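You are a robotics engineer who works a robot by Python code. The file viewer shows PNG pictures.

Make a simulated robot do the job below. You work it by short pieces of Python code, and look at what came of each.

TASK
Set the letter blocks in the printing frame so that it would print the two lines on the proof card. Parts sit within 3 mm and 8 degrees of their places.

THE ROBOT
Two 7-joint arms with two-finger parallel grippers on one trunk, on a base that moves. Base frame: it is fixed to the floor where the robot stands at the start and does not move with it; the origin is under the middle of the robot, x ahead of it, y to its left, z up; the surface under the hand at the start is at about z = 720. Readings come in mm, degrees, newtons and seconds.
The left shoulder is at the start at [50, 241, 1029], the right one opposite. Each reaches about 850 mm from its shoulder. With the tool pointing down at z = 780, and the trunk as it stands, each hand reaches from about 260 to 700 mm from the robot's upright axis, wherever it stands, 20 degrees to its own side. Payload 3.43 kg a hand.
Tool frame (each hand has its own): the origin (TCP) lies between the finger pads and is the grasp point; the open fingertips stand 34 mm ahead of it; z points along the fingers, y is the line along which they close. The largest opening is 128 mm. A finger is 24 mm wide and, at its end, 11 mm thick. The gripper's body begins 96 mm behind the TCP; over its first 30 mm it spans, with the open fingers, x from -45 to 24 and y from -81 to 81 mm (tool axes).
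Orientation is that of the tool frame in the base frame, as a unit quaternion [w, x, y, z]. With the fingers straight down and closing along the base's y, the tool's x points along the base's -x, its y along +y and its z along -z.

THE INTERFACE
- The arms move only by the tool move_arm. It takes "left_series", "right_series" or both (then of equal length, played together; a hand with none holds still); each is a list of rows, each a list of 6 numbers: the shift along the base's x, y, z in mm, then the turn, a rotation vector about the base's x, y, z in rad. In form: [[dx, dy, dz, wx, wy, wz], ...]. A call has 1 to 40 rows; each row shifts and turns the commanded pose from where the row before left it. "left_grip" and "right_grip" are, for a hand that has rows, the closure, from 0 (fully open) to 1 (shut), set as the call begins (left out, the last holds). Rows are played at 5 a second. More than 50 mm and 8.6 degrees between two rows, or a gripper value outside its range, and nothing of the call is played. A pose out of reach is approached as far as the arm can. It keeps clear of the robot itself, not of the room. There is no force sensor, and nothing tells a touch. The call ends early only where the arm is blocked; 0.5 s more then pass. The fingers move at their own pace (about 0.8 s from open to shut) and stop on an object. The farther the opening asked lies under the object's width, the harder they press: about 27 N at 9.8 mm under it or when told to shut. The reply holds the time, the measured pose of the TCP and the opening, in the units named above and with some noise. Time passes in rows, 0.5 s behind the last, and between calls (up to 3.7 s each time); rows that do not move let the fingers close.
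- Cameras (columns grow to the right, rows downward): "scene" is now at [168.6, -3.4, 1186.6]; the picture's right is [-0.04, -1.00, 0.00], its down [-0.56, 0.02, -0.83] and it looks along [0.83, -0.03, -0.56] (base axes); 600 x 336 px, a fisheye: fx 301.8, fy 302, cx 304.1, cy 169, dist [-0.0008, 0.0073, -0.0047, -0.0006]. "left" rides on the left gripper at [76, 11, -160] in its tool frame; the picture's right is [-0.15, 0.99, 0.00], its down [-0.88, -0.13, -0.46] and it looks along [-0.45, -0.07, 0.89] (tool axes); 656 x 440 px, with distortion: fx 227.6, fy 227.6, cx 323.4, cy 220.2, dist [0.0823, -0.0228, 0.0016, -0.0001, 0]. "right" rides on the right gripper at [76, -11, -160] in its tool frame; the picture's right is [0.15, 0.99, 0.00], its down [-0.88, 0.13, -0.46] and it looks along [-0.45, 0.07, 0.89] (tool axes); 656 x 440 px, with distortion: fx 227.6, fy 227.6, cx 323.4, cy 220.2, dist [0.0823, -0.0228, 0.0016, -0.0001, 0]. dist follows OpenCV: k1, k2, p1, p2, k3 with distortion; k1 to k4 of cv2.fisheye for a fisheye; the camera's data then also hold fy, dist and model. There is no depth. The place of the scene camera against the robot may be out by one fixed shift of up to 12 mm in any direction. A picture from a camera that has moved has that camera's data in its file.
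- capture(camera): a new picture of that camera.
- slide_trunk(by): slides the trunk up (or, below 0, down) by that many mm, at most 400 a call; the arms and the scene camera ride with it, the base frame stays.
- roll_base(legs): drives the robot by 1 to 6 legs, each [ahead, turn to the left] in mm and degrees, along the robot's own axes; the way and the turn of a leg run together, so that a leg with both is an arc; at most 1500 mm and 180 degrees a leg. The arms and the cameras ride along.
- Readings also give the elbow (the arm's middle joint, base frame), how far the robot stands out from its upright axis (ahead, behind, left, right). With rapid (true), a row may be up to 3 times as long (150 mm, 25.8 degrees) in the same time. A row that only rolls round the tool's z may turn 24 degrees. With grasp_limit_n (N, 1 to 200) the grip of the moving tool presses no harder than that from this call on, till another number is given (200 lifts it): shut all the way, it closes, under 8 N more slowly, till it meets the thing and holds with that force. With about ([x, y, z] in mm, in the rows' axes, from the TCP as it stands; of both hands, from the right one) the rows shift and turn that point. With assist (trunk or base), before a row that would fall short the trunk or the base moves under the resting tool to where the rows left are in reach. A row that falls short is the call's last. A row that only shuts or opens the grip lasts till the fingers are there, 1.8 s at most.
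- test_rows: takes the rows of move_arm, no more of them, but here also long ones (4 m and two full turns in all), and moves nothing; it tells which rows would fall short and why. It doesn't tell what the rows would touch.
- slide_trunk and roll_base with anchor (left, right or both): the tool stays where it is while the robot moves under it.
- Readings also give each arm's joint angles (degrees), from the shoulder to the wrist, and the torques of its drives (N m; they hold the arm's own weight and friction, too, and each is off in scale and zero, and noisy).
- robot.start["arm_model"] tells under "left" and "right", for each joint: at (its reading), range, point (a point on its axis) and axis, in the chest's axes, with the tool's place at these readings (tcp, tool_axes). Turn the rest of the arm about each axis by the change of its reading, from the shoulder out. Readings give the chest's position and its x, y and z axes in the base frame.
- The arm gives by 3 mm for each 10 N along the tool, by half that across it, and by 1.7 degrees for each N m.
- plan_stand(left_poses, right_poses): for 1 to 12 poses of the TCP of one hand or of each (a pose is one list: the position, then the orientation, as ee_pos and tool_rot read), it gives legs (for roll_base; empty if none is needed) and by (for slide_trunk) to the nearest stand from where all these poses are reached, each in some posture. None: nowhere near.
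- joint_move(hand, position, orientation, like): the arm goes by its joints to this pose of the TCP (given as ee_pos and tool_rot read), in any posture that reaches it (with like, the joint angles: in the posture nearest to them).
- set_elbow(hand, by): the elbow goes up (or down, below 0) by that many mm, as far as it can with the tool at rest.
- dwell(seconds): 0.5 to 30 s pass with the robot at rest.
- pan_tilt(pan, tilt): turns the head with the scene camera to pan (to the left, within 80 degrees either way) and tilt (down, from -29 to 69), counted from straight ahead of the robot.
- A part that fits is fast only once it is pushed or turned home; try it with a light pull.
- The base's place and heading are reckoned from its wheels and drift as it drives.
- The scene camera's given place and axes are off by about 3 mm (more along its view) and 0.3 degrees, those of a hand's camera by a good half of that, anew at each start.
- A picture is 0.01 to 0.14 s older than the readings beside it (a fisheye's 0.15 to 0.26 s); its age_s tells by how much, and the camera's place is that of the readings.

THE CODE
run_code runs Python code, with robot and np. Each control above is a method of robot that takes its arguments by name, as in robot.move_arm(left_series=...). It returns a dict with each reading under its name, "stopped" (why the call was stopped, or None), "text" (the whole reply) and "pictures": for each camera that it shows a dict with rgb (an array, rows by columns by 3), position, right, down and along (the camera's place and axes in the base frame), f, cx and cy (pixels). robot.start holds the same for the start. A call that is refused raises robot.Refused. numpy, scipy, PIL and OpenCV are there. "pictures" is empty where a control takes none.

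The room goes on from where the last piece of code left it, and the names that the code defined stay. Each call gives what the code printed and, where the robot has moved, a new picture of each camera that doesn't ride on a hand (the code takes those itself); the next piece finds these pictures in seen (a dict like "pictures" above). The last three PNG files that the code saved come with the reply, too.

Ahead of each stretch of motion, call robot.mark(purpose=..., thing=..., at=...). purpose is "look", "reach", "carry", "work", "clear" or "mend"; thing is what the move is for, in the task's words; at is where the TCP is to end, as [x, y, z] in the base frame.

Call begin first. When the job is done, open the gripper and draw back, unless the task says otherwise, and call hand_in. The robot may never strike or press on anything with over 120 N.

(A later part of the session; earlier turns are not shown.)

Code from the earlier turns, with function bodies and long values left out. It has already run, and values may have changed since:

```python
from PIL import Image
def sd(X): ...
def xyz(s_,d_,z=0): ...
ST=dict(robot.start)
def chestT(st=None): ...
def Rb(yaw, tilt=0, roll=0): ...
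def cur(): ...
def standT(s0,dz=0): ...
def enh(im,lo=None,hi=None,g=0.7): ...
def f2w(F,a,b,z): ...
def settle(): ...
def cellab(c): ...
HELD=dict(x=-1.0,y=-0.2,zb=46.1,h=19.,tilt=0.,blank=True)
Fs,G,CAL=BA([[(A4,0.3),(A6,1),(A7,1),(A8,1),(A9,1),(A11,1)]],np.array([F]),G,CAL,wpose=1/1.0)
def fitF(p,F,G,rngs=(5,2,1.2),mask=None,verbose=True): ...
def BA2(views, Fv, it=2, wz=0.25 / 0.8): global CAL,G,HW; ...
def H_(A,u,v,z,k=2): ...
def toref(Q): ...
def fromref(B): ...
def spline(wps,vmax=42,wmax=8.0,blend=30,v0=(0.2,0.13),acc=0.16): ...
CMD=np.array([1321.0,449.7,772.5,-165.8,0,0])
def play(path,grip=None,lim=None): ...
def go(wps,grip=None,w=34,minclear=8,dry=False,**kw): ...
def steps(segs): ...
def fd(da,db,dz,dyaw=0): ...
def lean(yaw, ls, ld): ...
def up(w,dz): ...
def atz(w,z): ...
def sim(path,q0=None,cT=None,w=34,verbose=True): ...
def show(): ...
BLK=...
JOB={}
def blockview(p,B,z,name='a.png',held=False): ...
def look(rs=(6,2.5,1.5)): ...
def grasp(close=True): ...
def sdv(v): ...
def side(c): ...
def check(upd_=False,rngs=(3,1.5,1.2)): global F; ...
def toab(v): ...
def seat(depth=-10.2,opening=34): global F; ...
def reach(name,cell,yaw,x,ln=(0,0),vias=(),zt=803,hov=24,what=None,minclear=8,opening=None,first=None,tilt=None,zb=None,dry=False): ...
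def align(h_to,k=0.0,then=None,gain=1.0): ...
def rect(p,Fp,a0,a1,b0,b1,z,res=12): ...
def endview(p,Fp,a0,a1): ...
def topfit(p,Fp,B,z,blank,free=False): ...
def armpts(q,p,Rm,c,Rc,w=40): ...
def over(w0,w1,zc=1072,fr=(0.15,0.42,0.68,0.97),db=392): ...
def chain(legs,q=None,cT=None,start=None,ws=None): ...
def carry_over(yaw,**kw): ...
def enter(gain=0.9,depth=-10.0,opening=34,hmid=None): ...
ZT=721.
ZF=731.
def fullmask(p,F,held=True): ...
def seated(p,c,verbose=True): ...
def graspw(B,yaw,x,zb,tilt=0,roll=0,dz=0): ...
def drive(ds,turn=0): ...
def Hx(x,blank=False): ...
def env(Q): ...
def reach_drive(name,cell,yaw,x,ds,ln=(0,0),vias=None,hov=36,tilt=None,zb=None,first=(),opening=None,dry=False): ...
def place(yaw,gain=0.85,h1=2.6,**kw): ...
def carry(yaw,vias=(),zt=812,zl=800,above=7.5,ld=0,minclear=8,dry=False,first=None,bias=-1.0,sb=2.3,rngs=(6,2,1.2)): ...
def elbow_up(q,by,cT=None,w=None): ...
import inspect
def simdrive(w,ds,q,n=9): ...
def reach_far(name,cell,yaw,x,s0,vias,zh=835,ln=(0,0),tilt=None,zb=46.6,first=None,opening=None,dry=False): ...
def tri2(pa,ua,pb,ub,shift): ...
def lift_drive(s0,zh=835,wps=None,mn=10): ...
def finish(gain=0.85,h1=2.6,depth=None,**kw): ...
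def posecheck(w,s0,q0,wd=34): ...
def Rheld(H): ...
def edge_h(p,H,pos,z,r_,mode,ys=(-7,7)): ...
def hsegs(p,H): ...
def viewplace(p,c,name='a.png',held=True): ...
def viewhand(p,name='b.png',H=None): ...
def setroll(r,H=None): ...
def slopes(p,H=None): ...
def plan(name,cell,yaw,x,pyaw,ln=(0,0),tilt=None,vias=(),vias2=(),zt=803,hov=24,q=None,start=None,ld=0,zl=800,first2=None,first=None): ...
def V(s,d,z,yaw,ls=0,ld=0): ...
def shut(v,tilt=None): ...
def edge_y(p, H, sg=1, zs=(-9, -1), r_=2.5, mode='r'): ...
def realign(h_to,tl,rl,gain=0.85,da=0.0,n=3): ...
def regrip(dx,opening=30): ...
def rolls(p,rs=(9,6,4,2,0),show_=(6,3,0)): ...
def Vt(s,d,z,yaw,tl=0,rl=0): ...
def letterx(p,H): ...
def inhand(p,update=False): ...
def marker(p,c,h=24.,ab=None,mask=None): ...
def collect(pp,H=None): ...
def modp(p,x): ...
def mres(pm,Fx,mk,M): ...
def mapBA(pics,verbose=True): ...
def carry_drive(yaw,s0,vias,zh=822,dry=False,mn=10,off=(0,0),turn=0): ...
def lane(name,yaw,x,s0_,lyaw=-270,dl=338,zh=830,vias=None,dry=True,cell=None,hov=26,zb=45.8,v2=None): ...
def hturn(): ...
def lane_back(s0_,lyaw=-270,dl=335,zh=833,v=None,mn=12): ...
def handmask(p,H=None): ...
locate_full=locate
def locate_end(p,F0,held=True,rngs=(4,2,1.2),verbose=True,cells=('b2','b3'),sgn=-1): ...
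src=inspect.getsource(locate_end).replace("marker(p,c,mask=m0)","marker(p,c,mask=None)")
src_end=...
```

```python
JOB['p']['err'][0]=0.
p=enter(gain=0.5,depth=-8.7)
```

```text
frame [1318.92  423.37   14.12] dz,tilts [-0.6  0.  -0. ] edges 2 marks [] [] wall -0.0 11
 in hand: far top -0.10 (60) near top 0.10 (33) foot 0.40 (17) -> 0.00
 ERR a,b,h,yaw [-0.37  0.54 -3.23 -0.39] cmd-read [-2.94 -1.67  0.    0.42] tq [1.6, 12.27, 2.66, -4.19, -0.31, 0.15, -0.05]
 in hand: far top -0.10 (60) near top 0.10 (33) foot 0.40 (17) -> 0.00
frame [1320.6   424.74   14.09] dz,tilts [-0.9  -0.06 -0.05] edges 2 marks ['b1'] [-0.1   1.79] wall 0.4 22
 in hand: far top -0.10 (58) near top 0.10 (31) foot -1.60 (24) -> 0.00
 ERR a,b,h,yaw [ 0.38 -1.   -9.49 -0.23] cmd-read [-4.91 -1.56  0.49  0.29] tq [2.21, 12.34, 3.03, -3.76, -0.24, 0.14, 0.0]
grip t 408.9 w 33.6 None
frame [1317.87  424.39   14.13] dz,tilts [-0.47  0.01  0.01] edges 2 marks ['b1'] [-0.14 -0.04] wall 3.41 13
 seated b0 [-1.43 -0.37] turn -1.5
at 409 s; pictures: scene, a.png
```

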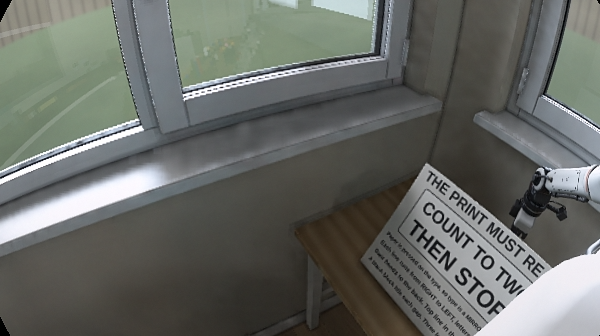

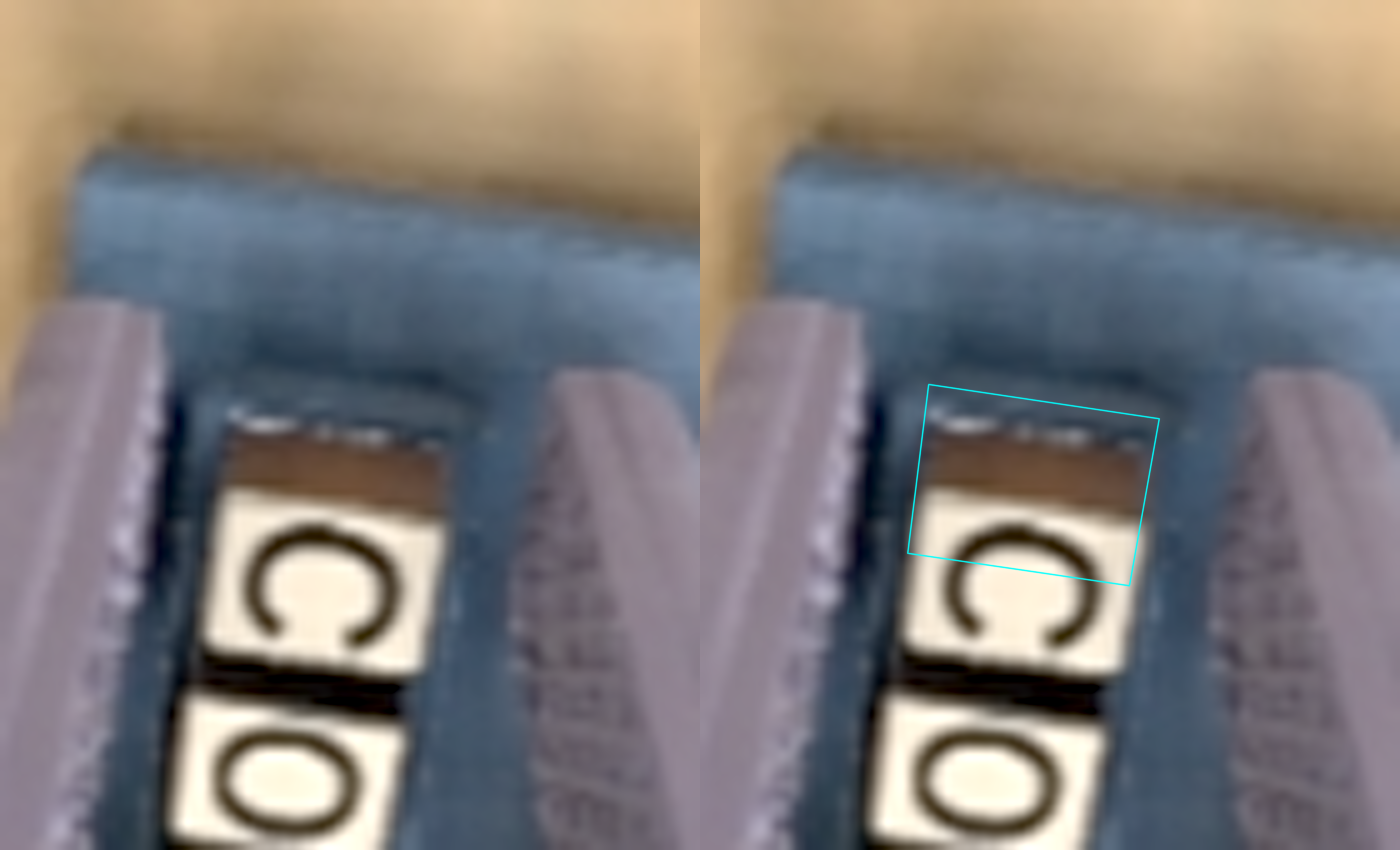

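```python
pCs=p;F=np.array([1320.3,424.2,14.12]);locate=locate_full;print(CMD,cur(),ST['right_joint angles'])
def lane2(s0_,s1_,dry=True):
    B=fromref(BLK['Oa']);yaw=B[2]-180;g=graspw(B,yaw,3.5,45.5);hv=up(g,26);ds=s0_-sd(chestT()[0])[0]
    h1=np.array([g[0],337,830,-275,0,0]);h0=h1.copy();h0[:2]-=sdv(chestT()[1][:,0])[:2]*ds
    f1=CMD+[-3,-1,17,0,0,0];f2=CMD+[-22,-8,22,0,0,0]
    wps=[f1,f2,Vt(1165,415,810,-335),Vt((1165+h0[0])/2-10,372,824,-300),h0]
    print('s0',s0_,h0.round());q=go(wps,dry=True);cl=simdrive(h0,ds,q,25)
    v2=[Vt(g[0]-3,g[1]+10,820,-330)]
    q,w=chain([v2+[hv],[g],[atz(g,825),h1+[5,2,9,0,0,0]]],q=q,cT=standT(s0_),start=h1,ws=[34,34,20])
    Xc=sd(f2w(F,*cellab('b11'),0));tg=graspw(Xc,F[2]-360,3.5,47,0,0,dz=G[0]+6-ZT);h2=w+[s1_-s0_,0,0,0,0,0]
    chain([[Vt((h2[0]+tg[0])/2,385,822,-305),atz(tg,812),tg],[up(tg,-15)]],q=q,cT=standT(s1_),start=h2,ws=[20,20])
    return wps,ds,v2,cl
for s0_ in (620,520,470,430): lane2(s0_,1150)
```

```text
[1210.97  470.89  778.64 -345.84   -0.7     2.42] [1215.41  472.71  777.47 -346.18   -1.74    2.37] [9.6, 85.3, -57.0, 49.9, -58.2, 49.3, 118.2]
s0 620 [ 953.  334.  830. -275.    0.    0.]
 sim rows 14 ok True clear (18.7, 'sill', 'hand', 2) end (30.5, 'card', 'hand') limit (22.4, 2, 14) q [  40.  125. -122.  103.  -42.   18.   29.] elb [ 923.  230. 1347.]
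every row is in reach
 drive worst (21.1, 'misc', 'hand', 728)
 sim rows 13 ok True clear (15.6, 'misc', 'hand', 10) end (16.3, 'misc', 'hand') limit (22.3, 3, 13) q [  33.  116. -125.  107.  -11.    5.   71.] elb [ 598.  254. 1326.]
 sim rows 3 ok True clear (16.3, 'misc', 'hand', 0) end (16.3, 'misc', 'hand') limit (15.9, 3, 3) q [  39.  112. -131.  104.  -10.    3.   70.] elb [ 598.  261. 1301.]
 sim rows 14 ok True clear (17.8, 'misc', 'hand', 3) end (26.8, 'misc', 'block') limit (15.9, 3, 0) q [  38.  126. -120.  104.  -42.   19.   29.] elb [ 564.  231. 1354.]
 sim rows 14 ok True clear (26.1, 'card', 'hand', 0) end (59.1, 'sill', 'hand') limit (21.6, 2, 0) q [  4.  83. -37.  59. -78.  58. 134.] elb [1224.  270. 1183.]
 sim rows 2 ok True clear (59.1, 'sill', 'hand', 0) end (63.9, 'sill', 'hand') limit (37.5, 7, 0) q [  5.  81. -37.  57. -80.  58. 134.] elb [1226.  267. 1169.]
s0 520 [1053.  333.  830. -275.    0.    0.]
 sim rows 14 ok True clear (18.7, 'sill', 'hand', 2) end (19.4, 'card', 'hand') limit (29.3, 2, 14) q [ 20. 118. -97. 105. -50.  18.  50.] elb [ 989.  249. 1347.]
every row is in reach
 drive worst (19.4, 'card', 'hand', 1053)
 sim rows 13 ok True clear (15.6, 'misc', 'hand', 10) end (16.3, 'misc', 'hand') limit (29.3, 2, 0) q [ -4. 112. -84. 109. -24.   3. 100.] elb [ 584.  263. 1327.]
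 sim rows 3 ok True clear (16.3, 'misc', 'hand', 0) end (16.3, 'misc', 'hand') limit (34.7, 4, 0) q [ -8. 107. -81. 106. -24.   2. 101.] elb [ 587.  270. 1302.]
 sim rows 14 ok True clear (17.8, 'misc', 'hand', 3) end (26.8, 'misc', 'block') limit (28.0, 2, 13) q [ 20. 119. -96. 105. -50.  20.  51.] elb [ 527.  250. 1353.]
 sim rows 14 ok True clear (24.9, 'card', 'hand', 0) end (59.1, 'sill', 'hand') limit (28.3, 2, 0) q [  7.  84. -42.  59. -77.  58. 134.] elb [1225.  270. 1186.]
 sim rows 2 ok True clear (59.1, 'sill', 'hand', 0) end (63.9, 'sill', 'hand') limit (37.7, 7, 0) q [  8.  81. -42.  57. -78.  57. 134.] elb [1228.  267. 1172.]
s0 470 [1103.  333.  830. -275.    0.    0.]
 sim rows 14 ok True clear (18.2, 'card', 'hand', 14) end (18.2, 'card', 'hand') limit (31.7, 2, 14) q [ 12. 115. -84. 104. -56.  21.  62.] elb [1013.  254. 1342.]
every row is in reach
 drive worst (18.2, 'card', 'hand', 1103)
 sim rows 13 ok True clear (15.6, 'misc', 'hand', 10) end (16.3, 'misc', 'hand') limit (30.5, 2, 8) q [-21. 113. -65. 108. -37.   5. 121.] elb [ 570.  260. 1326.]
 sim rows 3 ok True clear (16.3, 'misc', 'hand', 0) end (16.3, 'misc', 'hand') limit (33.6, 2, 0) q [-28. 109. -58. 104. -38.   3. 122.] elb [ 575.  266. 1301.]
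 sim rows 14 ok True clear (17.8, 'misc', 'hand', 3) end (26.8, 'misc', 'block') limit (28.6, 2, 3) q [ 13. 116. -84. 104. -56.  23.  62.] elb [ 499.  256. 1347.]
 sim rows 14 ok True clear (24.2, 'card', 'hand', 0) end (59.1, 'sill', 'hand') limit (30.9, 2, 0) q [  9.  84. -44.  59. -76.  57. 134.] elb [1226.  270. 1187.]
 sim rows 2 ok True clear (59.1, 'sill', 'hand', 0) end (63.9, 'sill', 'hand') limit (37.8, 7, 0) q [ 10.  82. -44.  57. -77.  57. 133.] elb [1229.  268. 1173.]
s0 430 [1143.  332.  830. -275.    0.    0.]
 sim rows 14 ok True clear (17.3, 'card', 'hand', 14) end (17.3, 'card', 'hand') limit (34.0, 2, 14) q [  8. 113. -75. 101. -61.  26.  70.] elb [1025.  258. 1332.]
every row is in reach
 drive worst (17.3, 'card', 'hand', 1143)
 sim rows 13 ok True clear (15.6, 'misc', 'hand', 10) end (16.3, 'misc', 'hand') limit (30.9, 7, 13) q [-26. 114. -54. 106. -53.   9. 141.] elb [ 543.  259. 1323.]
 sim rows 3 ok True clear (16.3, 'misc', 'hand', 0) end (16.3, 'misc', 'hand') limit (27.8, 7, 3) q [-35. 110. -47. 102. -56.   8. 144.] elb [ 549.  265. 1298.]
 sim rows 14 ok True clear (17.8, 'misc', 'hand', 3) end (26.8, 'misc', 'block') limit (27.8, 7, 0) q [ 10. 114. -75. 102. -61.  28.  70.] elb [ 471.  261. 1336.]
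 sim rows 14 ok True clear (23.7, 'card', 'hand', 0) end (59.1, 'sill', 'hand') limit (33.5, 2, 0) q [ 10.  84. -45.  59. -76.  57. 134.] elb [1226.  270. 1187.]
 sim rows 2 ok True clear (59.1, 'sill', 'hand', 0) end (63.9, 'sill', 'hand') limit (37.8, 7, 0) q [ 11.  82. -45.  57. -77.  57. 133.] elb [1229.  268. 1174.]
at 409 s; pictures: scene
```

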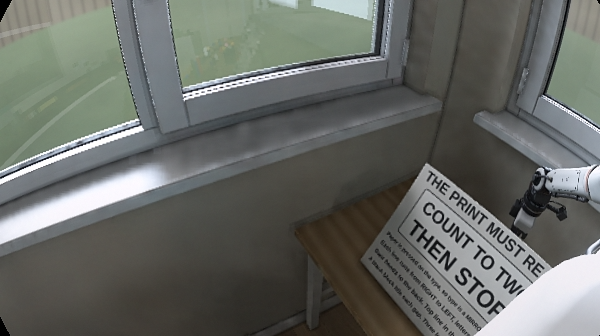

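```python
def lane3(s0_,s1_,tl):
    B=fromref(BLK['Oa']);yaw=B[2]-180;g=graspw(B,yaw,4.5,45.5,tl,0);hv=g.copy();hv[:3]+=sdv(-Rb(*g[3:])[:,2])*26;ds=s0_-sd(chestT()[0])[0]
    h1=np.array([g[0]-5,337,830,-282,-3,0]);h0=h1.copy();h0[:2]-=sdv(chestT()[1][:,0])[:2]*ds
    f1=CMD+[-3,-1,18,0,0,0];f2=CMD+[-22,-8,23,0,0,0]
    wps=[f1,f2,Vt(1160,415,810,-335),Vt((1160+h0[0])/2-10,375,824,-305),h0]
    print('s0',s0_,h0.round());q=go(wps,dry=True);cl=simdrive(h0,ds,q,25)
    v2=[Vt(g[0]-8,g[1]+10,820,-330,tl)]
    q,w=chain([v2+[hv],[g],[atz(g,825),Vt(g[0],339,839,-275,-2)]],q=q,cT=standT(s0_),start=h1,ws=[34,34,20])
    Xc=sd(f2w(F,*cellab('b11'),0));tg=graspw(Xc,F[2]-360,4.5,47,tl,0,dz=G[0]+6-ZT);h2=w+[s1_-s0_,0,0,0,0,0]
    chain([[Vt((h2[0]+tg[0])/2,388,822,-305,-3),atz(tg,812),tg],[up(tg,-15)]],q=q,cT=standT(s1_),start=h2,ws=[20,20])
    return wps,ds,v2,cl
wpsO,dsO,v2O,cl=lane3(615,1140,-7)
```

```text
s0 615 [ 951.  334.  830. -282.   -3.    0.]
 sim rows 13 ok True clear (18.3, 'sill', 'hand', 2) end (44.2, 'card', 'hand') limit (22.4, 2, 13) q [  43.  125. -123.  100.  -37.   23.   29.] elb [ 917.  230. 1341.]
every row is in reach
 drive worst (21.7, 'misc', 'hand', 646)
 sim rows 12 ok True clear (17.9, 'misc', 'hand', 11) end (17.9, 'misc', 'hand') limit (11.7, 3, 12) q [  49.  122. -135.  103.  -10.   12.   62.] elb [ 545.  239. 1319.]
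 sim rows 3 ok True clear (14.8, 'misc', 'hand', 3) end (14.8, 'misc', 'hand') limit (5.7, 3, 3) q [  55.  119. -141.  100.   -9.   10.   61.] elb [ 547.  246. 1295.]
 sim rows 14 ok True clear (16.5, 'misc', 'hand', 0) end (32.4, 'misc', 'block') limit (5.7, 3, 0) q [  40.  126. -121.  102.  -40.   23.   26.] elb [ 554.  231. 1350.]
 sim rows 14 ok True clear (30.3, 'card', 'hand', 0) end (56.4, 'sill', 'wrist') limit (21.5, 2, 0) q [ 14.  87. -56.  60. -62.  49. 126.] elb [1213.  272. 1201.]
 sim rows 2 ok True clear (56.4, 'sill', 'wrist', 0) end (56.4, 'sill', 'wrist') limit (45.7, 7, 0) q [ 14.  85. -56.  57. -62.  48. 125.] elb [1217.  270. 1188.]
at 409 s; pictures: scene
```

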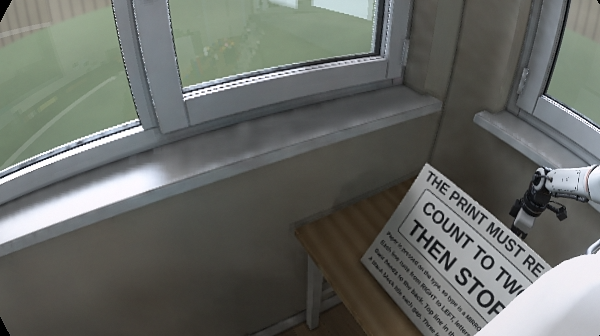

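```python
wpsO,dsO,v2O,cl=lane3(585,1140,-7);assert cl>14
B=fromref(BLK['Oa']);robot.mark(purpose="reach",thing="letter block O",at=xyz(B[0],B[1],767).tolist())
go(wpsO,minclear=14);p=drive(dsO,hturn())
p=reach('Oa','b11',-344,4.5,tilt=(-7,0),vias=v2O,first=[],zt=0,hov=28,zb=45.8,minclear=12)
Image.fromarray(enh(p['f32'])).resize((1312,880),Image.BICUBIC).save('b.png');pOa=p
```

```text
s0 585 [ 981.  334.  830. -282.   -3.    0.]
 sim rows 13 ok True clear (18.3, 'sill', 'hand', 2) end (37.8, 'card', 'hand') limit (24.8, 2, 13) q [  37.  122. -117.  101.  -38.   22.   35.] elb [ 937.  237. 1343.]
every row is in reach
 drive worst (21.7, 'misc', 'hand', 651)
 sim rows 12 ok True clear (17.9, 'misc', 'hand', 11) end (17.9, 'misc', 'hand') limit (18.3, 3, 12) q [  43.  119. -129.  105.  -10.   10.   67.] elb [ 537.  247. 1321.]
 sim rows 3 ok True clear (14.8, 'misc', 'hand', 3) end (14.8, 'misc', 'hand') limit (12.2, 3, 3) q [  49.  115. -135.  102.   -9.    8.   66.] elb [ 539.  255. 1296.]
 sim rows 14 ok True clear (16.5, 'misc', 'hand', 0) end (32.4, 'misc', 'block') limit (12.2, 3, 0) q [  35.  123. -114.  103.  -41.   22.   32.] elb [ 544.  238. 1351.]
 sim rows 14 ok True clear (29.9, 'card', 'hand', 0) end (56.4, 'sill', 'wrist') limit (23.9, 2, 0) q [ 14.  87. -55.  60. -62.  49. 126.] elb [1213.  272. 1201.]
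 sim rows 2 ok True clear (56.4, 'sill', 'wrist', 0) end (56.4, 'sill', 'wrist') limit (45.7, 7, 0) q [ 14.  85. -55.  57. -62.  49. 125.] elb [1216.  270. 1188.]
 sim rows 13 ok True clear (18.3, 'sill', 'hand', 2) end (37.8, 'card', 'hand') limit (24.8, 2, 13) q [  37.  122. -117.  101.  -38.   22.   35.] elb [ 937.  237. 1343.]
 t 412.0 at [ 984.2  335.9  831.2 -282.3   -4.2   -0.1] w 33.6 q [38.1, 121.9, -117.0, 100.0, -37.5, 24.1, 34.6] elb [ 937.  240. 1340.] chest [ 981. -276. 1230.] clear 43.4 ('card', 'hand')
 t 415.0 at [ 588.1  337.   831.  -282.7   -4.1   -0.1] w 33.6 q [38.0, 121.8, -117.0, 100.0, -37.5, 24.1, 34.7] elb [ 540.  242. 1337.] chest [ 588. -274. 1230.] clear 25.9 ('misc', 'hand')
 heading 0.07 out [280.0, 280.0, 608.0, 721.0]
 sim rows 12 ok True clear (18.2, 'misc', 'hand', 10) end (18.2, 'misc', 'hand') limit (19.0, 3, 12) q [  42.  119. -128.  105.  -10.   10.   67.] elb [ 537.  246. 1323.]
 t 418.5 at [ 591.5  301.9  794.3 -344.1   -8.1   -0.1] w 33.6 q [43.6, 119.2, -128.7, 104.1, -7.0, 11.5, 63.7] elb [ 534.  246. 1322.] chest [ 588. -274. 1230.] clear 14.7 ('misc', 'hand')
block [ 590.84  295.63 -165.5    14.98   19.43] n 20 res 0.19
 block vs hand [-0.3   6.48] yaw -1.3 cmd-read [-5.8  -2.94  0.03  0.42]
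at 419 s; pictures: scene, a.png, b.png
```

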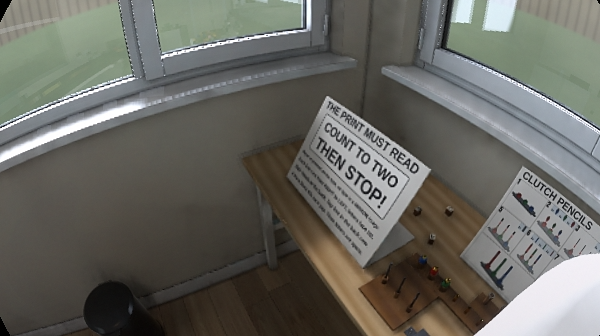

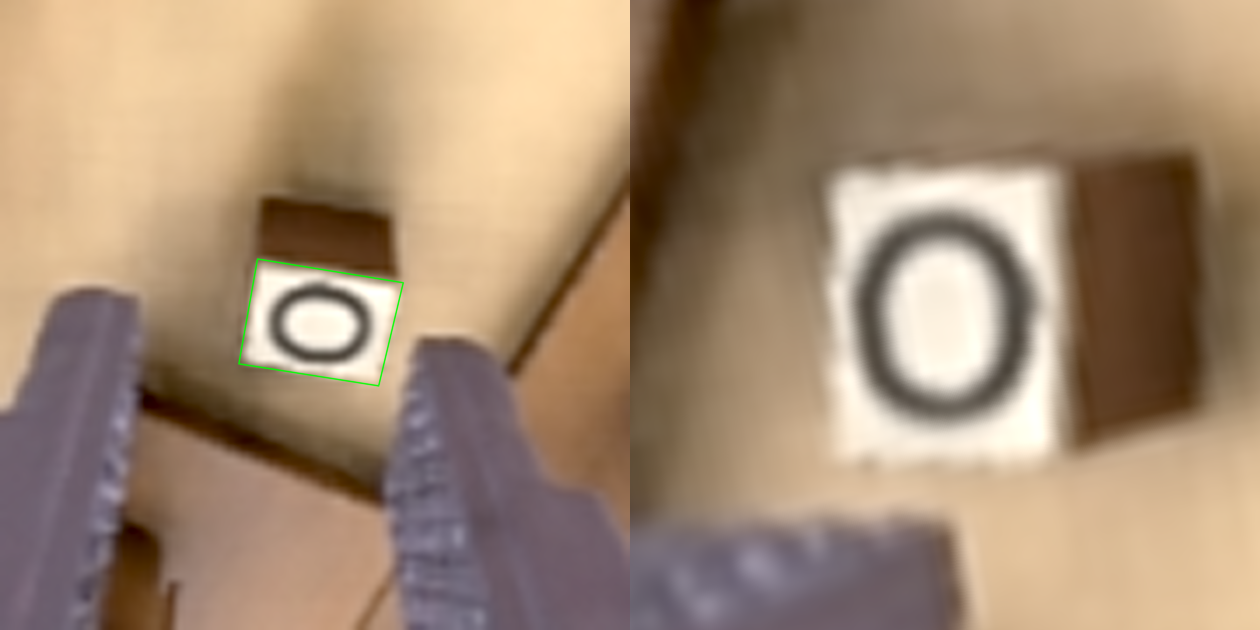

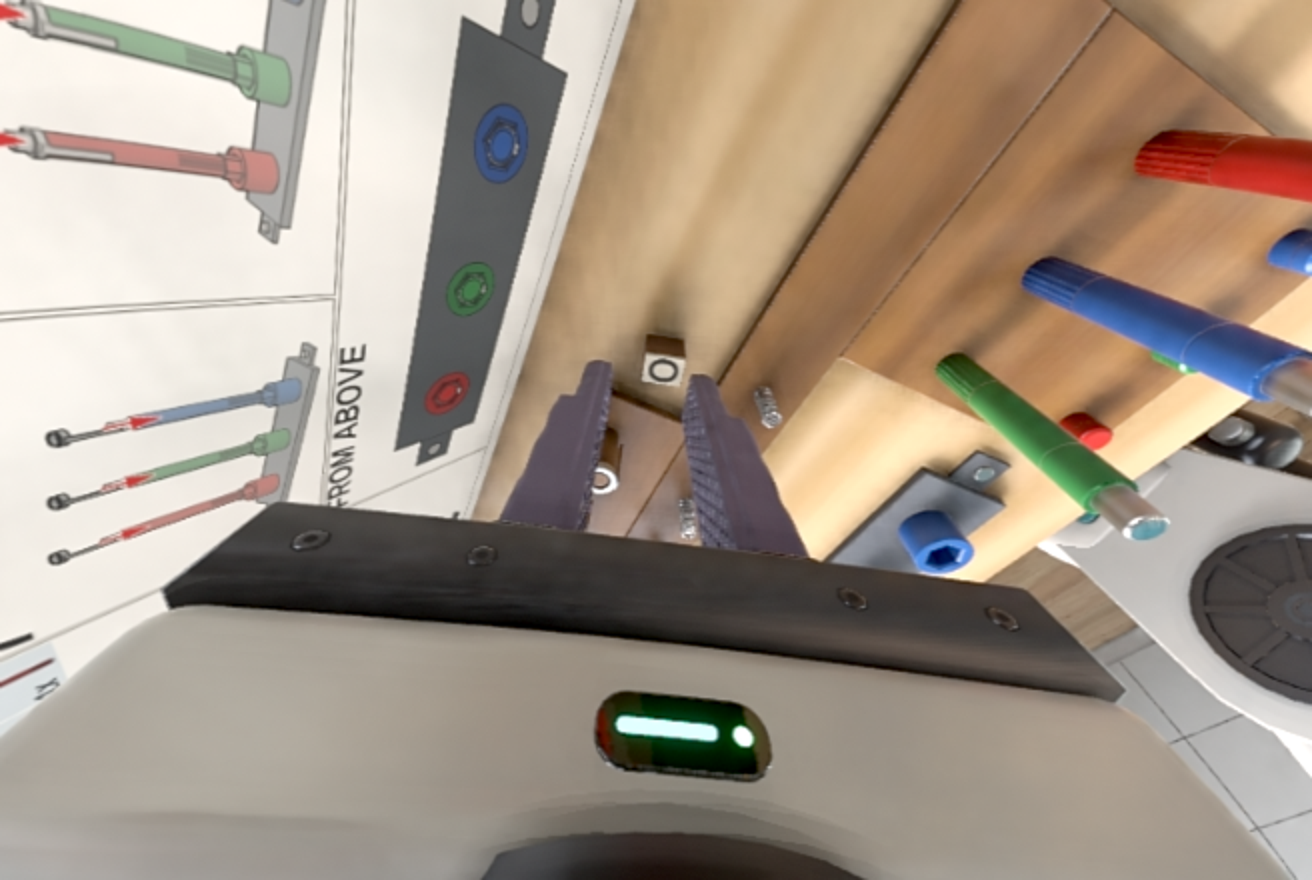

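```python
import inspect
print({k:v for k,v in JOB.items() if k not in ('p','pic','pics') and not isinstance(v,dict)})
print([k for k in JOB])
import dis, io
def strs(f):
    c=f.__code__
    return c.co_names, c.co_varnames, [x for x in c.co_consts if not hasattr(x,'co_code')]
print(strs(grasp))
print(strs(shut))
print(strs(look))
```

```text
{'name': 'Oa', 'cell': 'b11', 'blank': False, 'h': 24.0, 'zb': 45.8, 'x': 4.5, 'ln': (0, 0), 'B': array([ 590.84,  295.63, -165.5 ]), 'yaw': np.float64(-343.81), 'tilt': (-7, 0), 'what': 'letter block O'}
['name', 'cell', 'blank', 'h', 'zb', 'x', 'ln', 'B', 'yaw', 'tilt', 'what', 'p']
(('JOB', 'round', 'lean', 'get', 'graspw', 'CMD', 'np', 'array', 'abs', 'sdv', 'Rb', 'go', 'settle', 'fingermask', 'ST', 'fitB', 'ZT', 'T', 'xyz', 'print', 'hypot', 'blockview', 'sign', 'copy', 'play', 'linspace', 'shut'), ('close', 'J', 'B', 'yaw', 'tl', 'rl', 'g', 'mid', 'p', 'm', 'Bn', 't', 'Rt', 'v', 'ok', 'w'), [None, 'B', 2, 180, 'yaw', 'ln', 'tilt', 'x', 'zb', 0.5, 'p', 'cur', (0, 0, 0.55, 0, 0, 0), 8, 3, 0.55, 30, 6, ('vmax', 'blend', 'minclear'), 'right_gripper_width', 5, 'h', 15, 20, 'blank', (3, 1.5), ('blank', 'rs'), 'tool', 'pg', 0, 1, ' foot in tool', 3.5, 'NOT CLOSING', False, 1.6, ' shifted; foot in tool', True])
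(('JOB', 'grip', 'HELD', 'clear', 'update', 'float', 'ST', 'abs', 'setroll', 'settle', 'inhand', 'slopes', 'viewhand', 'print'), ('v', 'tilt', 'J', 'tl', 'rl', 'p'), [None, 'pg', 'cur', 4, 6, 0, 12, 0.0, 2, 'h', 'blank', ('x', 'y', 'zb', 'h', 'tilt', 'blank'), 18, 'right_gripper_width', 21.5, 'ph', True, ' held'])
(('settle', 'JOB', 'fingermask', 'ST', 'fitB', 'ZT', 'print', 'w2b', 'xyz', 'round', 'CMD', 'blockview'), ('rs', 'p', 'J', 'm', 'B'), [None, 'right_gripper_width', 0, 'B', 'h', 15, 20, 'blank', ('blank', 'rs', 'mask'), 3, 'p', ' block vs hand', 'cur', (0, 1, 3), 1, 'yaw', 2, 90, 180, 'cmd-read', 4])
at 419 s; pictures: none, as the robot has not moved
```

```python
JOB['zb']=46.6
g=xyz(590.8,295.6,770)
robot.mark(purpose="reach", thing="letter block O", at=[float(x) for x in g])
ok=grasp()
print(ok, HELD, CMD)
```

```text
sim rows 4 ok True clear (16.4, 'misc', 'hand', 2) end (16.4, 'misc', 'hand') limit (12.6, 3, 4) q [  49.  115. -134.  103.   -6.    7.   64.] elb [ 540.  254. 1298.]
 t 419.7 at [ 593.2  297.   766.9 -345.6   -8.2   -0.1] w 33.6 q [50.9, 115.5, -135.8, 101.7, -5.0, 8.7, 62.9] elb [ 535.  253. 1292.] chest [ 588. -274. 1230.] clear 11.5 ('misc', 'hand')
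block [ 589.34  295.78 -162.78   14.98   20.  ] n 15 res 0.11
 foot in tool [10.76  2.84 43.57]
grip t 421.1 w 20.0 None
 in hand: far top 0.50 (53) near top 0.90 (48) foot -1.60 (3) -> 0.70
 slopes near,far,foot [(2.3, 49), (0.6, 52), (-16.6, 1)]
 held {'x': np.float64(11.461347355055658), 'y': 0.0, 'zb': 43.57460852517581, 'h': 24.0, 'tilt': 8.240312320334677, 'blank': False}
True {'x': np.float64(11.461347355055658), 'y': 0.0, 'zb': 43.57460852517581, 'h': 24.0, 'tilt': 8.240312320334677, 'blank': False} [ 588.77  293.95  767.93 -345.5    -7.      0.  ]
at 421 s; pictures: scene, a.png, b.png
```

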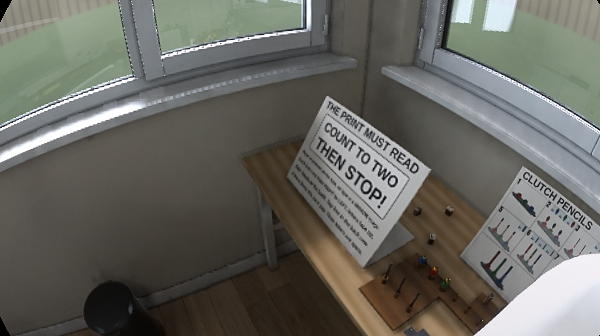

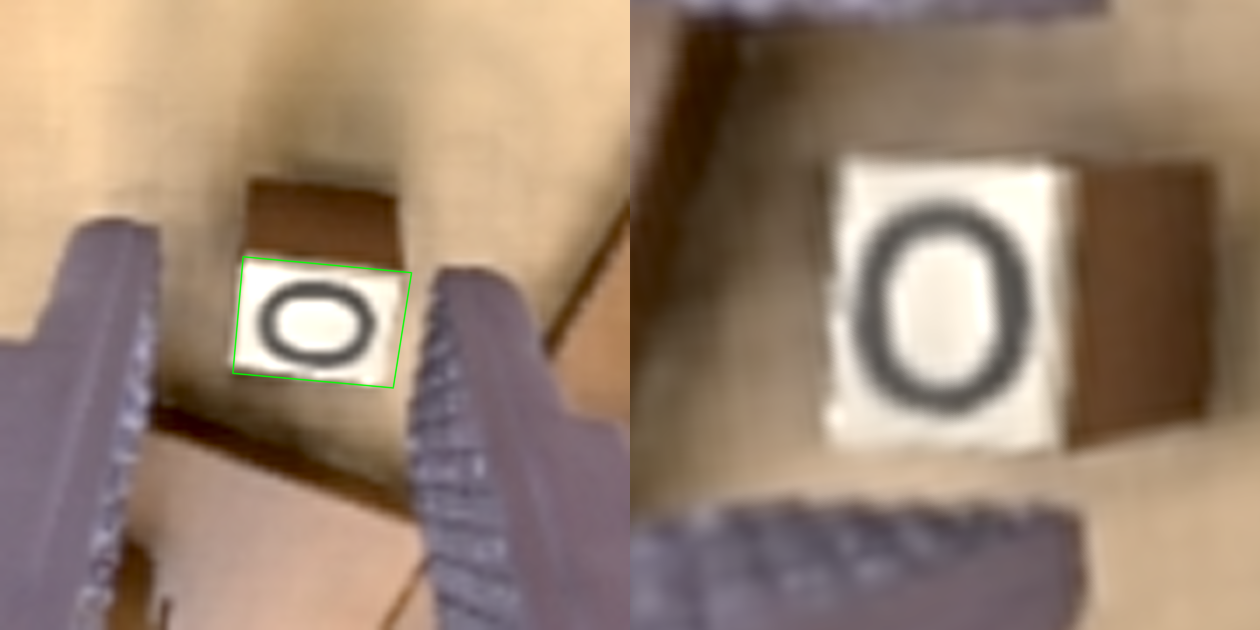

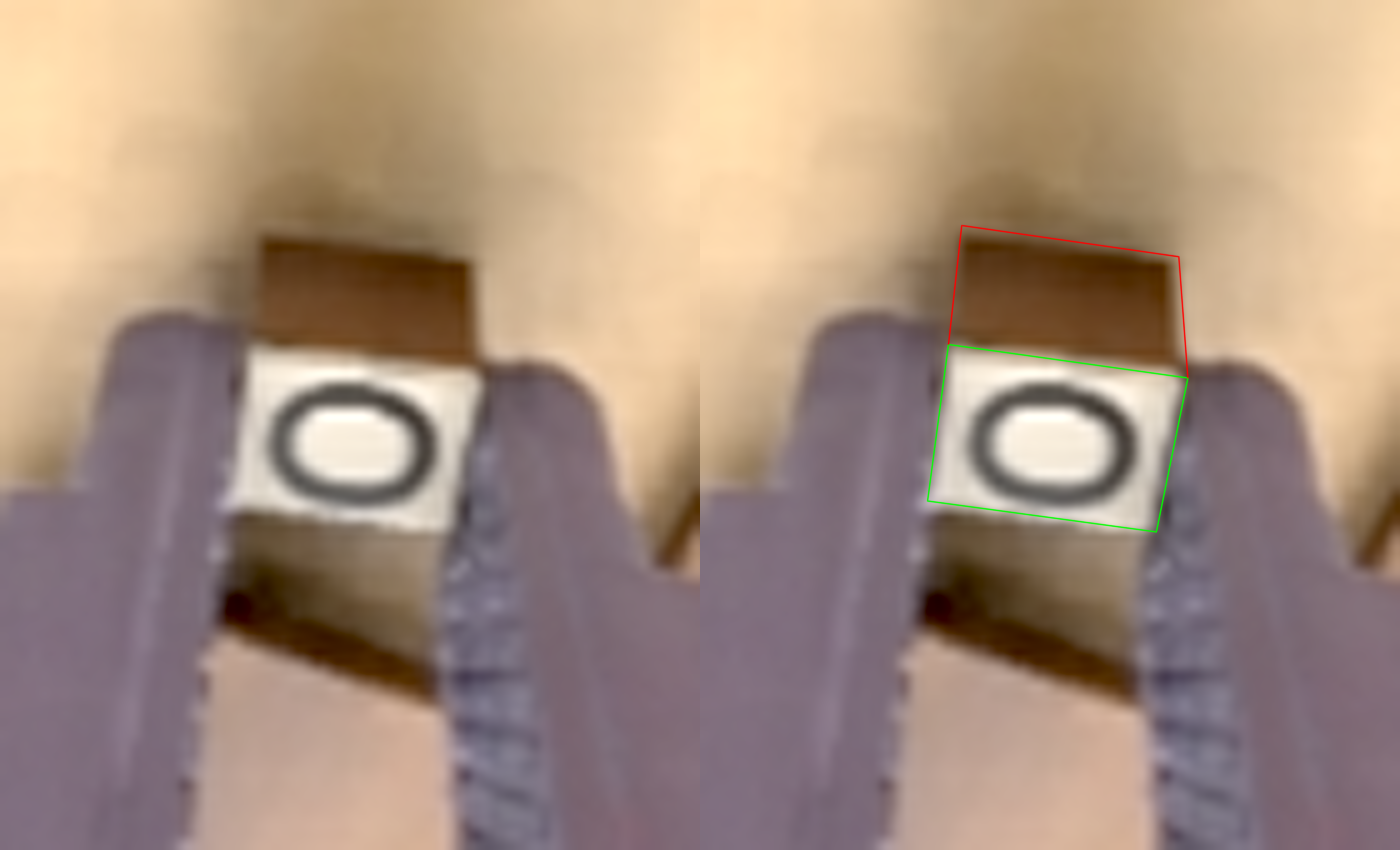

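```python
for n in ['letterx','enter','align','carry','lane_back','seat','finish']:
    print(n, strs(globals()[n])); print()
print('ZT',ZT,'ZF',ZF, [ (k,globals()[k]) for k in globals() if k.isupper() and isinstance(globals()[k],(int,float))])
p=JOB['ph']
print(letterx(p,HELD))
```

```text
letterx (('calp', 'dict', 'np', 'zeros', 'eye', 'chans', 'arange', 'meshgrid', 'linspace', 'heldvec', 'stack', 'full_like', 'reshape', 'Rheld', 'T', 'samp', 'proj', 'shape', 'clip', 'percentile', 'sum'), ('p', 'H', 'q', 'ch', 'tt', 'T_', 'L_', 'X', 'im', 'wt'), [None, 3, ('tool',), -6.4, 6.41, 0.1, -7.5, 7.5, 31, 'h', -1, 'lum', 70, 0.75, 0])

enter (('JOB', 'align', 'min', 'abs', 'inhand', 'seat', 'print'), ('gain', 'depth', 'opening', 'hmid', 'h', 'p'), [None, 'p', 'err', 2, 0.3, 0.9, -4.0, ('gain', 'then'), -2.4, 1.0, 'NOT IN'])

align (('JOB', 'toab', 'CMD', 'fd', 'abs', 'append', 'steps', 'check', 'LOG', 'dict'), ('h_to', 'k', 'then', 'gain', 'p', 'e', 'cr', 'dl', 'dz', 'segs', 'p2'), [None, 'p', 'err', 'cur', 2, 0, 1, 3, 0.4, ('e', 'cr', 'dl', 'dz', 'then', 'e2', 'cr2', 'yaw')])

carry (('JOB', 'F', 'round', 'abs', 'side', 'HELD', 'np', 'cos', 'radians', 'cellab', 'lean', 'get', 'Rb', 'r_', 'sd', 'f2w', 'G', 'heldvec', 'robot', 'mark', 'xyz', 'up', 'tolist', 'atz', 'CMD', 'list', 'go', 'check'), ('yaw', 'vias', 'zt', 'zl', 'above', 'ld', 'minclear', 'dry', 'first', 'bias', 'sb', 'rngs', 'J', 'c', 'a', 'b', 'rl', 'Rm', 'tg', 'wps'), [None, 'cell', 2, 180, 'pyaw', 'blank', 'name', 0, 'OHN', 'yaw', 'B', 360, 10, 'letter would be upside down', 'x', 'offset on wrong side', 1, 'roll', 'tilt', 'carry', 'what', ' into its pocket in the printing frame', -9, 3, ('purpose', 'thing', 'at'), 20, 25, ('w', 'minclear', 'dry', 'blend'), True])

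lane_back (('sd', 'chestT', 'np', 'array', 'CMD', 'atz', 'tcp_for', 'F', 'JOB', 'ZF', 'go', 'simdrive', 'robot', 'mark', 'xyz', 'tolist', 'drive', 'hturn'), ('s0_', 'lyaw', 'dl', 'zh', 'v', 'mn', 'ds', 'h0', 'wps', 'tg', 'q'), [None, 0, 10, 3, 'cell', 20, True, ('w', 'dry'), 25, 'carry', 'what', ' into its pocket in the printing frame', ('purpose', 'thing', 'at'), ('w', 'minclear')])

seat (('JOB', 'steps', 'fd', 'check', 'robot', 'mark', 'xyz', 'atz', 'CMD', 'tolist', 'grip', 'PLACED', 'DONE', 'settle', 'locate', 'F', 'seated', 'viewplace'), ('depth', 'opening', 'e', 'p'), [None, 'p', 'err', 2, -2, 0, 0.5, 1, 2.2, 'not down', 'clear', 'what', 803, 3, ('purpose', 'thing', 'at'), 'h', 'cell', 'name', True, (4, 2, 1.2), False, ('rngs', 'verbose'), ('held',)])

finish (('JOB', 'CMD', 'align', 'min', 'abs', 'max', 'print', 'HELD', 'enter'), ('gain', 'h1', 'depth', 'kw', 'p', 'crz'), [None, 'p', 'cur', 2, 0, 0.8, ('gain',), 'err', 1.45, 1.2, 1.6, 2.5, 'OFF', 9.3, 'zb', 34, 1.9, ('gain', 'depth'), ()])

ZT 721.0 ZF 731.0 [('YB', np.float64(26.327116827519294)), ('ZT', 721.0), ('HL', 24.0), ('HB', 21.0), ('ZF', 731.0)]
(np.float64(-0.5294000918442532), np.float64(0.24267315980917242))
at 421 s; pictures: none, as the robot has not moved
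```

```python
import types
def allconsts(c):
    out=[]
    for x in c.co_consts:
        if hasattr(x,'co_code'): out+=allconsts(x)
        elif isinstance(x,tuple): out+=list(x)
        else: out.append(x)
    return out
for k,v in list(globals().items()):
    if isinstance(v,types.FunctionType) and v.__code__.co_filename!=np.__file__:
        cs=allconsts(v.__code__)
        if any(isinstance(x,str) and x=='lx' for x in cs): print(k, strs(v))
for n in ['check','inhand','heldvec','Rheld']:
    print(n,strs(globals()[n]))
dis.dis(check)
```

```text
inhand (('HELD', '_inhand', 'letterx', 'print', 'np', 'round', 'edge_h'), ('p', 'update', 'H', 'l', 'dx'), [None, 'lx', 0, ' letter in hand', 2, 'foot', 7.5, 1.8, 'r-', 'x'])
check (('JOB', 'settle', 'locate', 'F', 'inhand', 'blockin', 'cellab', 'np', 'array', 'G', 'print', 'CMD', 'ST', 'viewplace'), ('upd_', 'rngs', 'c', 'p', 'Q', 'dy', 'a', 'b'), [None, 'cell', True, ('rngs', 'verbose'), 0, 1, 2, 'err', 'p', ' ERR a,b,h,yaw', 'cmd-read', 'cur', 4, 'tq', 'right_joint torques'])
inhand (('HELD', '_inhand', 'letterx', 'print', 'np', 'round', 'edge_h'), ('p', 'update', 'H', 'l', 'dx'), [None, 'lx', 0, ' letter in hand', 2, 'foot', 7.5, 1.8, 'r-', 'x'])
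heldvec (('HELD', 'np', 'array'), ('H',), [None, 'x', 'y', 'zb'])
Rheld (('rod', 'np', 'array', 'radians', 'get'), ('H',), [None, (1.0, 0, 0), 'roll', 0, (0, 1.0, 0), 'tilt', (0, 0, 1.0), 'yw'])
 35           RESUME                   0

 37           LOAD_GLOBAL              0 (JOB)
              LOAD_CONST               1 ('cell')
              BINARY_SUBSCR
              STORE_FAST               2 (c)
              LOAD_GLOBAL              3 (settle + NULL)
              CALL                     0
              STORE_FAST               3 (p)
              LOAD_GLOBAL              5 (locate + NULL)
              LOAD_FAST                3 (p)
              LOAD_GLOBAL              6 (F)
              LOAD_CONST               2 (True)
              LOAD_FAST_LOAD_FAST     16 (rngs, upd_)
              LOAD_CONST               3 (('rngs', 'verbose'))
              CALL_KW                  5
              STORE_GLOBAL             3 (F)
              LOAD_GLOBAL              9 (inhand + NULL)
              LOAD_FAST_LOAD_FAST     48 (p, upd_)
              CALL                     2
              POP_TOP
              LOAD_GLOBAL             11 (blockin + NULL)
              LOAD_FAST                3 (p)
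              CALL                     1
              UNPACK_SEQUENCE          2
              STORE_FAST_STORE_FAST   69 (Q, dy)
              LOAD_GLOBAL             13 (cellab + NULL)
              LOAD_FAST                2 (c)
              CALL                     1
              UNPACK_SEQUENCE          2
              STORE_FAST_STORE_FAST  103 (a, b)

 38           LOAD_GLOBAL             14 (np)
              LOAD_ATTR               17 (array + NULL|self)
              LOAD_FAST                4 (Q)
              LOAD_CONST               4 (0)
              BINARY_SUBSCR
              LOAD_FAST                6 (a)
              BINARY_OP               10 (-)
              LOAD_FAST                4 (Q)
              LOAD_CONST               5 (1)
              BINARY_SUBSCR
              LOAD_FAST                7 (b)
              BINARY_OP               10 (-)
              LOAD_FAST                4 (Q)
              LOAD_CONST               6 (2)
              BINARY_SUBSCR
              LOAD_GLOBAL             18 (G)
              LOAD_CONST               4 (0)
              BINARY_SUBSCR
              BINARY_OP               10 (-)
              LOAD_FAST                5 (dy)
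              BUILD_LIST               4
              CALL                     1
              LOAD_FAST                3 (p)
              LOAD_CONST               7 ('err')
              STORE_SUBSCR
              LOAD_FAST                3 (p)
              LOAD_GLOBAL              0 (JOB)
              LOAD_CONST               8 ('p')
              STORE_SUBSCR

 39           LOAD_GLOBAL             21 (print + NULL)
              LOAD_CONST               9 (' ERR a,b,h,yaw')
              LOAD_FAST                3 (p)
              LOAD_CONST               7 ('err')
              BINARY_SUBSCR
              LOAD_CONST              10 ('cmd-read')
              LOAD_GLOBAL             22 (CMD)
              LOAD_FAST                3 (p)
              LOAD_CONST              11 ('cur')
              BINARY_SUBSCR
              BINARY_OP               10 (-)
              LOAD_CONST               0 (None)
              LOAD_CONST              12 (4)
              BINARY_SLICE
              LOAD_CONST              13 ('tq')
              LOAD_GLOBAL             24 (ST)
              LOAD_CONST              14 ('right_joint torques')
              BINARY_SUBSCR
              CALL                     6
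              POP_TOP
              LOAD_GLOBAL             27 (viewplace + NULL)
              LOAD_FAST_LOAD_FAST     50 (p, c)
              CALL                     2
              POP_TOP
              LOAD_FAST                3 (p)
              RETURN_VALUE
at 421 s; pictures: none, as the robot has not moved
```

```python
dis.dis(inhand)
print('----')
dis.dis(letterx)
```

```text
10           RESUME                   0

 11           LOAD_GLOBAL              0 (HELD)
              STORE_FAST               2 (H)

 12           LOAD_CONST               1 ('lx')
              LOAD_FAST                2 (H)
              CONTAINS_OP              1
              POP_JUMP_IF_FALSE       11 (to L1)
              LOAD_GLOBAL              3 (_inhand + NULL)
              LOAD_FAST_LOAD_FAST      1 (p, update)
              CALL                     2
              RETURN_VALUE

 13   L1:     LOAD_GLOBAL              5 (letterx + NULL)
              LOAD_FAST_LOAD_FAST      2 (p, H)
              CALL                     2
              STORE_FAST_LOAD_FAST    51 (l, l)
              LOAD_CONST               2 (0)
              BINARY_SUBSCR
              LOAD_FAST                2 (H)
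              LOAD_CONST               1 ('lx')
              BINARY_SUBSCR
              BINARY_OP               10 (-)
              STORE_FAST               4 (dx)
              LOAD_GLOBAL              7 (print + NULL)
              LOAD_CONST               3 (' letter in hand')
              LOAD_GLOBAL              8 (np)
              LOAD_ATTR               11 (round + NULL|self)
              LOAD_FAST                3 (l)
              LOAD_CONST               4 (2)
              CALL                     2
              LOAD_CONST               5 ('foot')
              LOAD_GLOBAL             13 (edge_h + NULL)
              LOAD_FAST_LOAD_FAST      2 (p, H)
              LOAD_CONST               6 (7.5)
              LOAD_CONST               2 (0)
              LOAD_CONST               7 (1.8)
              LOAD_CONST               8 ('r-')
              CALL                     6
              CALL                     4
              POP_TOP

 14           LOAD_FAST                1 (update)
              TO_BOOL
              POP_JUMP_IF_FALSE       13 (to L2)
              LOAD_FAST                2 (H)
              LOAD_CONST               9 ('x')
              COPY                     2
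              COPY                     2
              BINARY_SUBSCR
              LOAD_FAST                4 (dx)
              BINARY_OP               13 (+=)
              SWAP                     3
              SWAP                     2
              STORE_SUBSCR

 15   L2:     LOAD_FAST                4 (dx)
              RETURN_VALUE
----
  1           RESUME                   0

  2           LOAD_GLOBAL              1 (calp + NULL)
              LOAD_GLOBAL              3 (dict + NULL)
              LOAD_FAST                0 (p)
              LOAD_GLOBAL              4 (np)
              LOAD_ATTR                7 (zeros + NULL|self)
              LOAD_CONST               1 (3)
              CALL                     1
              LOAD_GLOBAL              4 (np)
              LOAD_ATTR                9 (eye + NULL|self)
              LOAD_CONST               1 (3)
              CALL                     1
              BUILD_TUPLE              2
              LOAD_CONST               2 (('tool',))
              CALL_KW                  2
              CALL                     1
              STORE_FAST               2 (q)
              LOAD_GLOBAL             11 (chans + NULL)
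              LOAD_FAST                0 (p)
              CALL                     1
              STORE_FAST               3 (ch)
              LOAD_GLOBAL              4 (np)
              LOAD_ATTR               13 (arange + NULL|self)
              LOAD_CONST               3 (-6.4)
              LOAD_CONST               4 (6.41)
              LOAD_CONST               5 (0.1)
              CALL                     3
              STORE_FAST               4 (tt)

  3           LOAD_GLOBAL              4 (np)
              LOAD_ATTR               15 (meshgrid + NULL|self)
              LOAD_FAST                4 (tt)
              LOAD_GLOBAL              4 (np)
              LOAD_ATTR               17 (linspace + NULL|self)
              LOAD_CONST               6 (-7.5)
              LOAD_CONST               7 (7.5)
              LOAD_CONST               8 (31)
              CALL                     3
              CALL                     2
              UNPACK_SEQUENCE          2
              STORE_FAST_STORE_FAST   86 (T_, L_)
              LOAD_GLOBAL             19 (heldvec + NULL)
              LOAD_FAST                1 (H)
              CALL                     1
              LOAD_GLOBAL              4 (np)
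              LOAD_ATTR               21 (stack + NULL|self)
              LOAD_FAST_LOAD_FAST     86 (T_, L_)
              LOAD_GLOBAL              4 (np)
              LOAD_ATTR               23 (full_like + NULL|self)
              LOAD_FAST_LOAD_FAST     81 (T_, H)
              LOAD_CONST               9 ('h')
              BINARY_SUBSCR
              UNARY_NEGATIVE
              CALL                     2
              BUILD_LIST               3
              LOAD_CONST              10 (-1)
              CALL                     2
              LOAD_ATTR               25 (reshape + NULL|self)
              LOAD_CONST              10 (-1)
              LOAD_CONST               1 (3)
              CALL                     2
              LOAD_GLOBAL             27 (Rheld + NULL)
              LOAD_FAST                1 (H)
              CALL                     1
              LOAD_ATTR               28 (T)
              BINARY_OP                4 (@)
              BINARY_OP                0 (+)
              STORE_FAST               7 (X)

  4           LOAD_GLOBAL             31 (samp + NULL)
              LOAD_FAST                3 (ch)
              LOAD_CONST              11 ('lum')
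              BINARY_SUBSCR
              LOAD_GLOBAL             33 (proj + NULL)
              LOAD_FAST_LOAD_FAST     39 (q, X)
              CALL                     2
              CALL                     2
              LOAD_ATTR               25 (reshape + NULL|self)
              LOAD_FAST                5 (T_)
              LOAD_ATTR               34 (shape)
              CALL                     1
              STORE_FAST               8 (im)
              LOAD_GLOBAL              4 (np)
              LOAD_ATTR               37 (clip + NULL|self)
              LOAD_GLOBAL              4 (np)
              LOAD_ATTR               39 (percentile + NULL|self)
              LOAD_FAST                8 (im)
              LOAD_CONST              12 (70)
              CALL                     2
              LOAD_CONST              13 (0.75)
              BINARY_OP                5 (*)
              LOAD_FAST                8 (im)
              BINARY_OP               10 (-)
              LOAD_CONST              14 (0)
              LOAD_CONST               0 (None)
              CALL                     3
              STORE_FAST               9 (wt)

  5           LOAD_FAST_LOAD_FAST    149 (wt, T_)
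              BINARY_OP                5 (*)
              LOAD_ATTR               41 (sum + NULL|self)
              CALL                     0
              LOAD_FAST                9 (wt)
              LOAD_ATTR               41 (sum + NULL|self)
              CALL                     0
              BINARY_OP               11 (/)
              LOAD_FAST_LOAD_FAST    150 (wt, L_)
              BINARY_OP                5 (*)
              LOAD_ATTR               41 (sum + NULL|self)
              CALL                     0
              LOAD_FAST                9 (wt)
              LOAD_ATTR               41 (sum + NULL|self)
              CALL                     0
              BINARY_OP               11 (/)
              BUILD_TUPLE              2
              RETURN_VALUE
at 421 s; pictures: none, as the robot has not moved
```

```python
HELD['x']=10.9
l=letterx(p,HELD); HELD['lx']=float(l[0]); print(l,G)
lane_back(1140, lyaw=-275, dl=339, zh=839)
p=settle()
F0=F.copy()
print(inhand(p,False))
F=locate(p,F,True,rngs=(6,2.5,1.5))
print(F0,F, CMD, p['cur'])
viewplace(p,'b11')
```

```text
(np.float64(0.062282469837819036), np.float64(0.24952260792621472)) [739.8  729.8   19.4   23.83 -19.96  12.22 134.35  51.81]
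 sim rows 15 ok True clear (18.1, 'misc', 'hand', 0) end (25.7, 'misc', 'block') limit (12.5, 3, 0) q [  28.  122. -110.  105.  -39.   17.   32.] elb [ 563.  241. 1357.]
every row is in reach
 drive worst (17.4, 'misc', 'block', 645)
 sim rows 15 ok True clear (18.1, 'misc', 'hand', 0) end (25.7, 'misc', 'block') limit (12.5, 3, 0) q [  28.  122. -110.  105.  -39.   17.   32.] elb [ 563.  241. 1357.]
 t 424.6 at [ 605.4  342.3  838.6 -275.4   -1.4    0. ] w 20.0 q [31.1, 121.8, -110.4, 102.9, -40.9, 20.8, 34.0] elb [ 555.  241. 1351.] chest [ 588. -274. 1230.] clear 32.3 ('misc', 'hand')
 t 428.3 at [1159.5  340.1  838.7 -274.9   -1.3   -0. ] w 20.0 q [31.0, 121.7, -110.4, 102.9, -40.9, 20.7, 34.1] elb [1108.  241. 1352.] chest [1137. -274. 1230.] clear 29.5 ('card', 'hand')
 heading 0.57 out [280.0, 280.0, 608.0, 720.0]
 letter in hand [-0.24  0.03] foot (np.float64(-1.799999999999999), np.float64(1.458568385556264))
-0.29931420233221084
frame [1322.55  424.24   14.32] dz,tilts [-0.7  -0.11 -0.14] n [ 8 17] marks 14 res 0.09
[1320.3   424.2    14.12] [1322.55  424.24   14.32] [1153.62  337.57  838.61 -274.37    0.      0.  ] [1159.46  340.13  838.65 -274.93   -1.28   -0.01]
at 428 s; pictures: scene, a.png
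```

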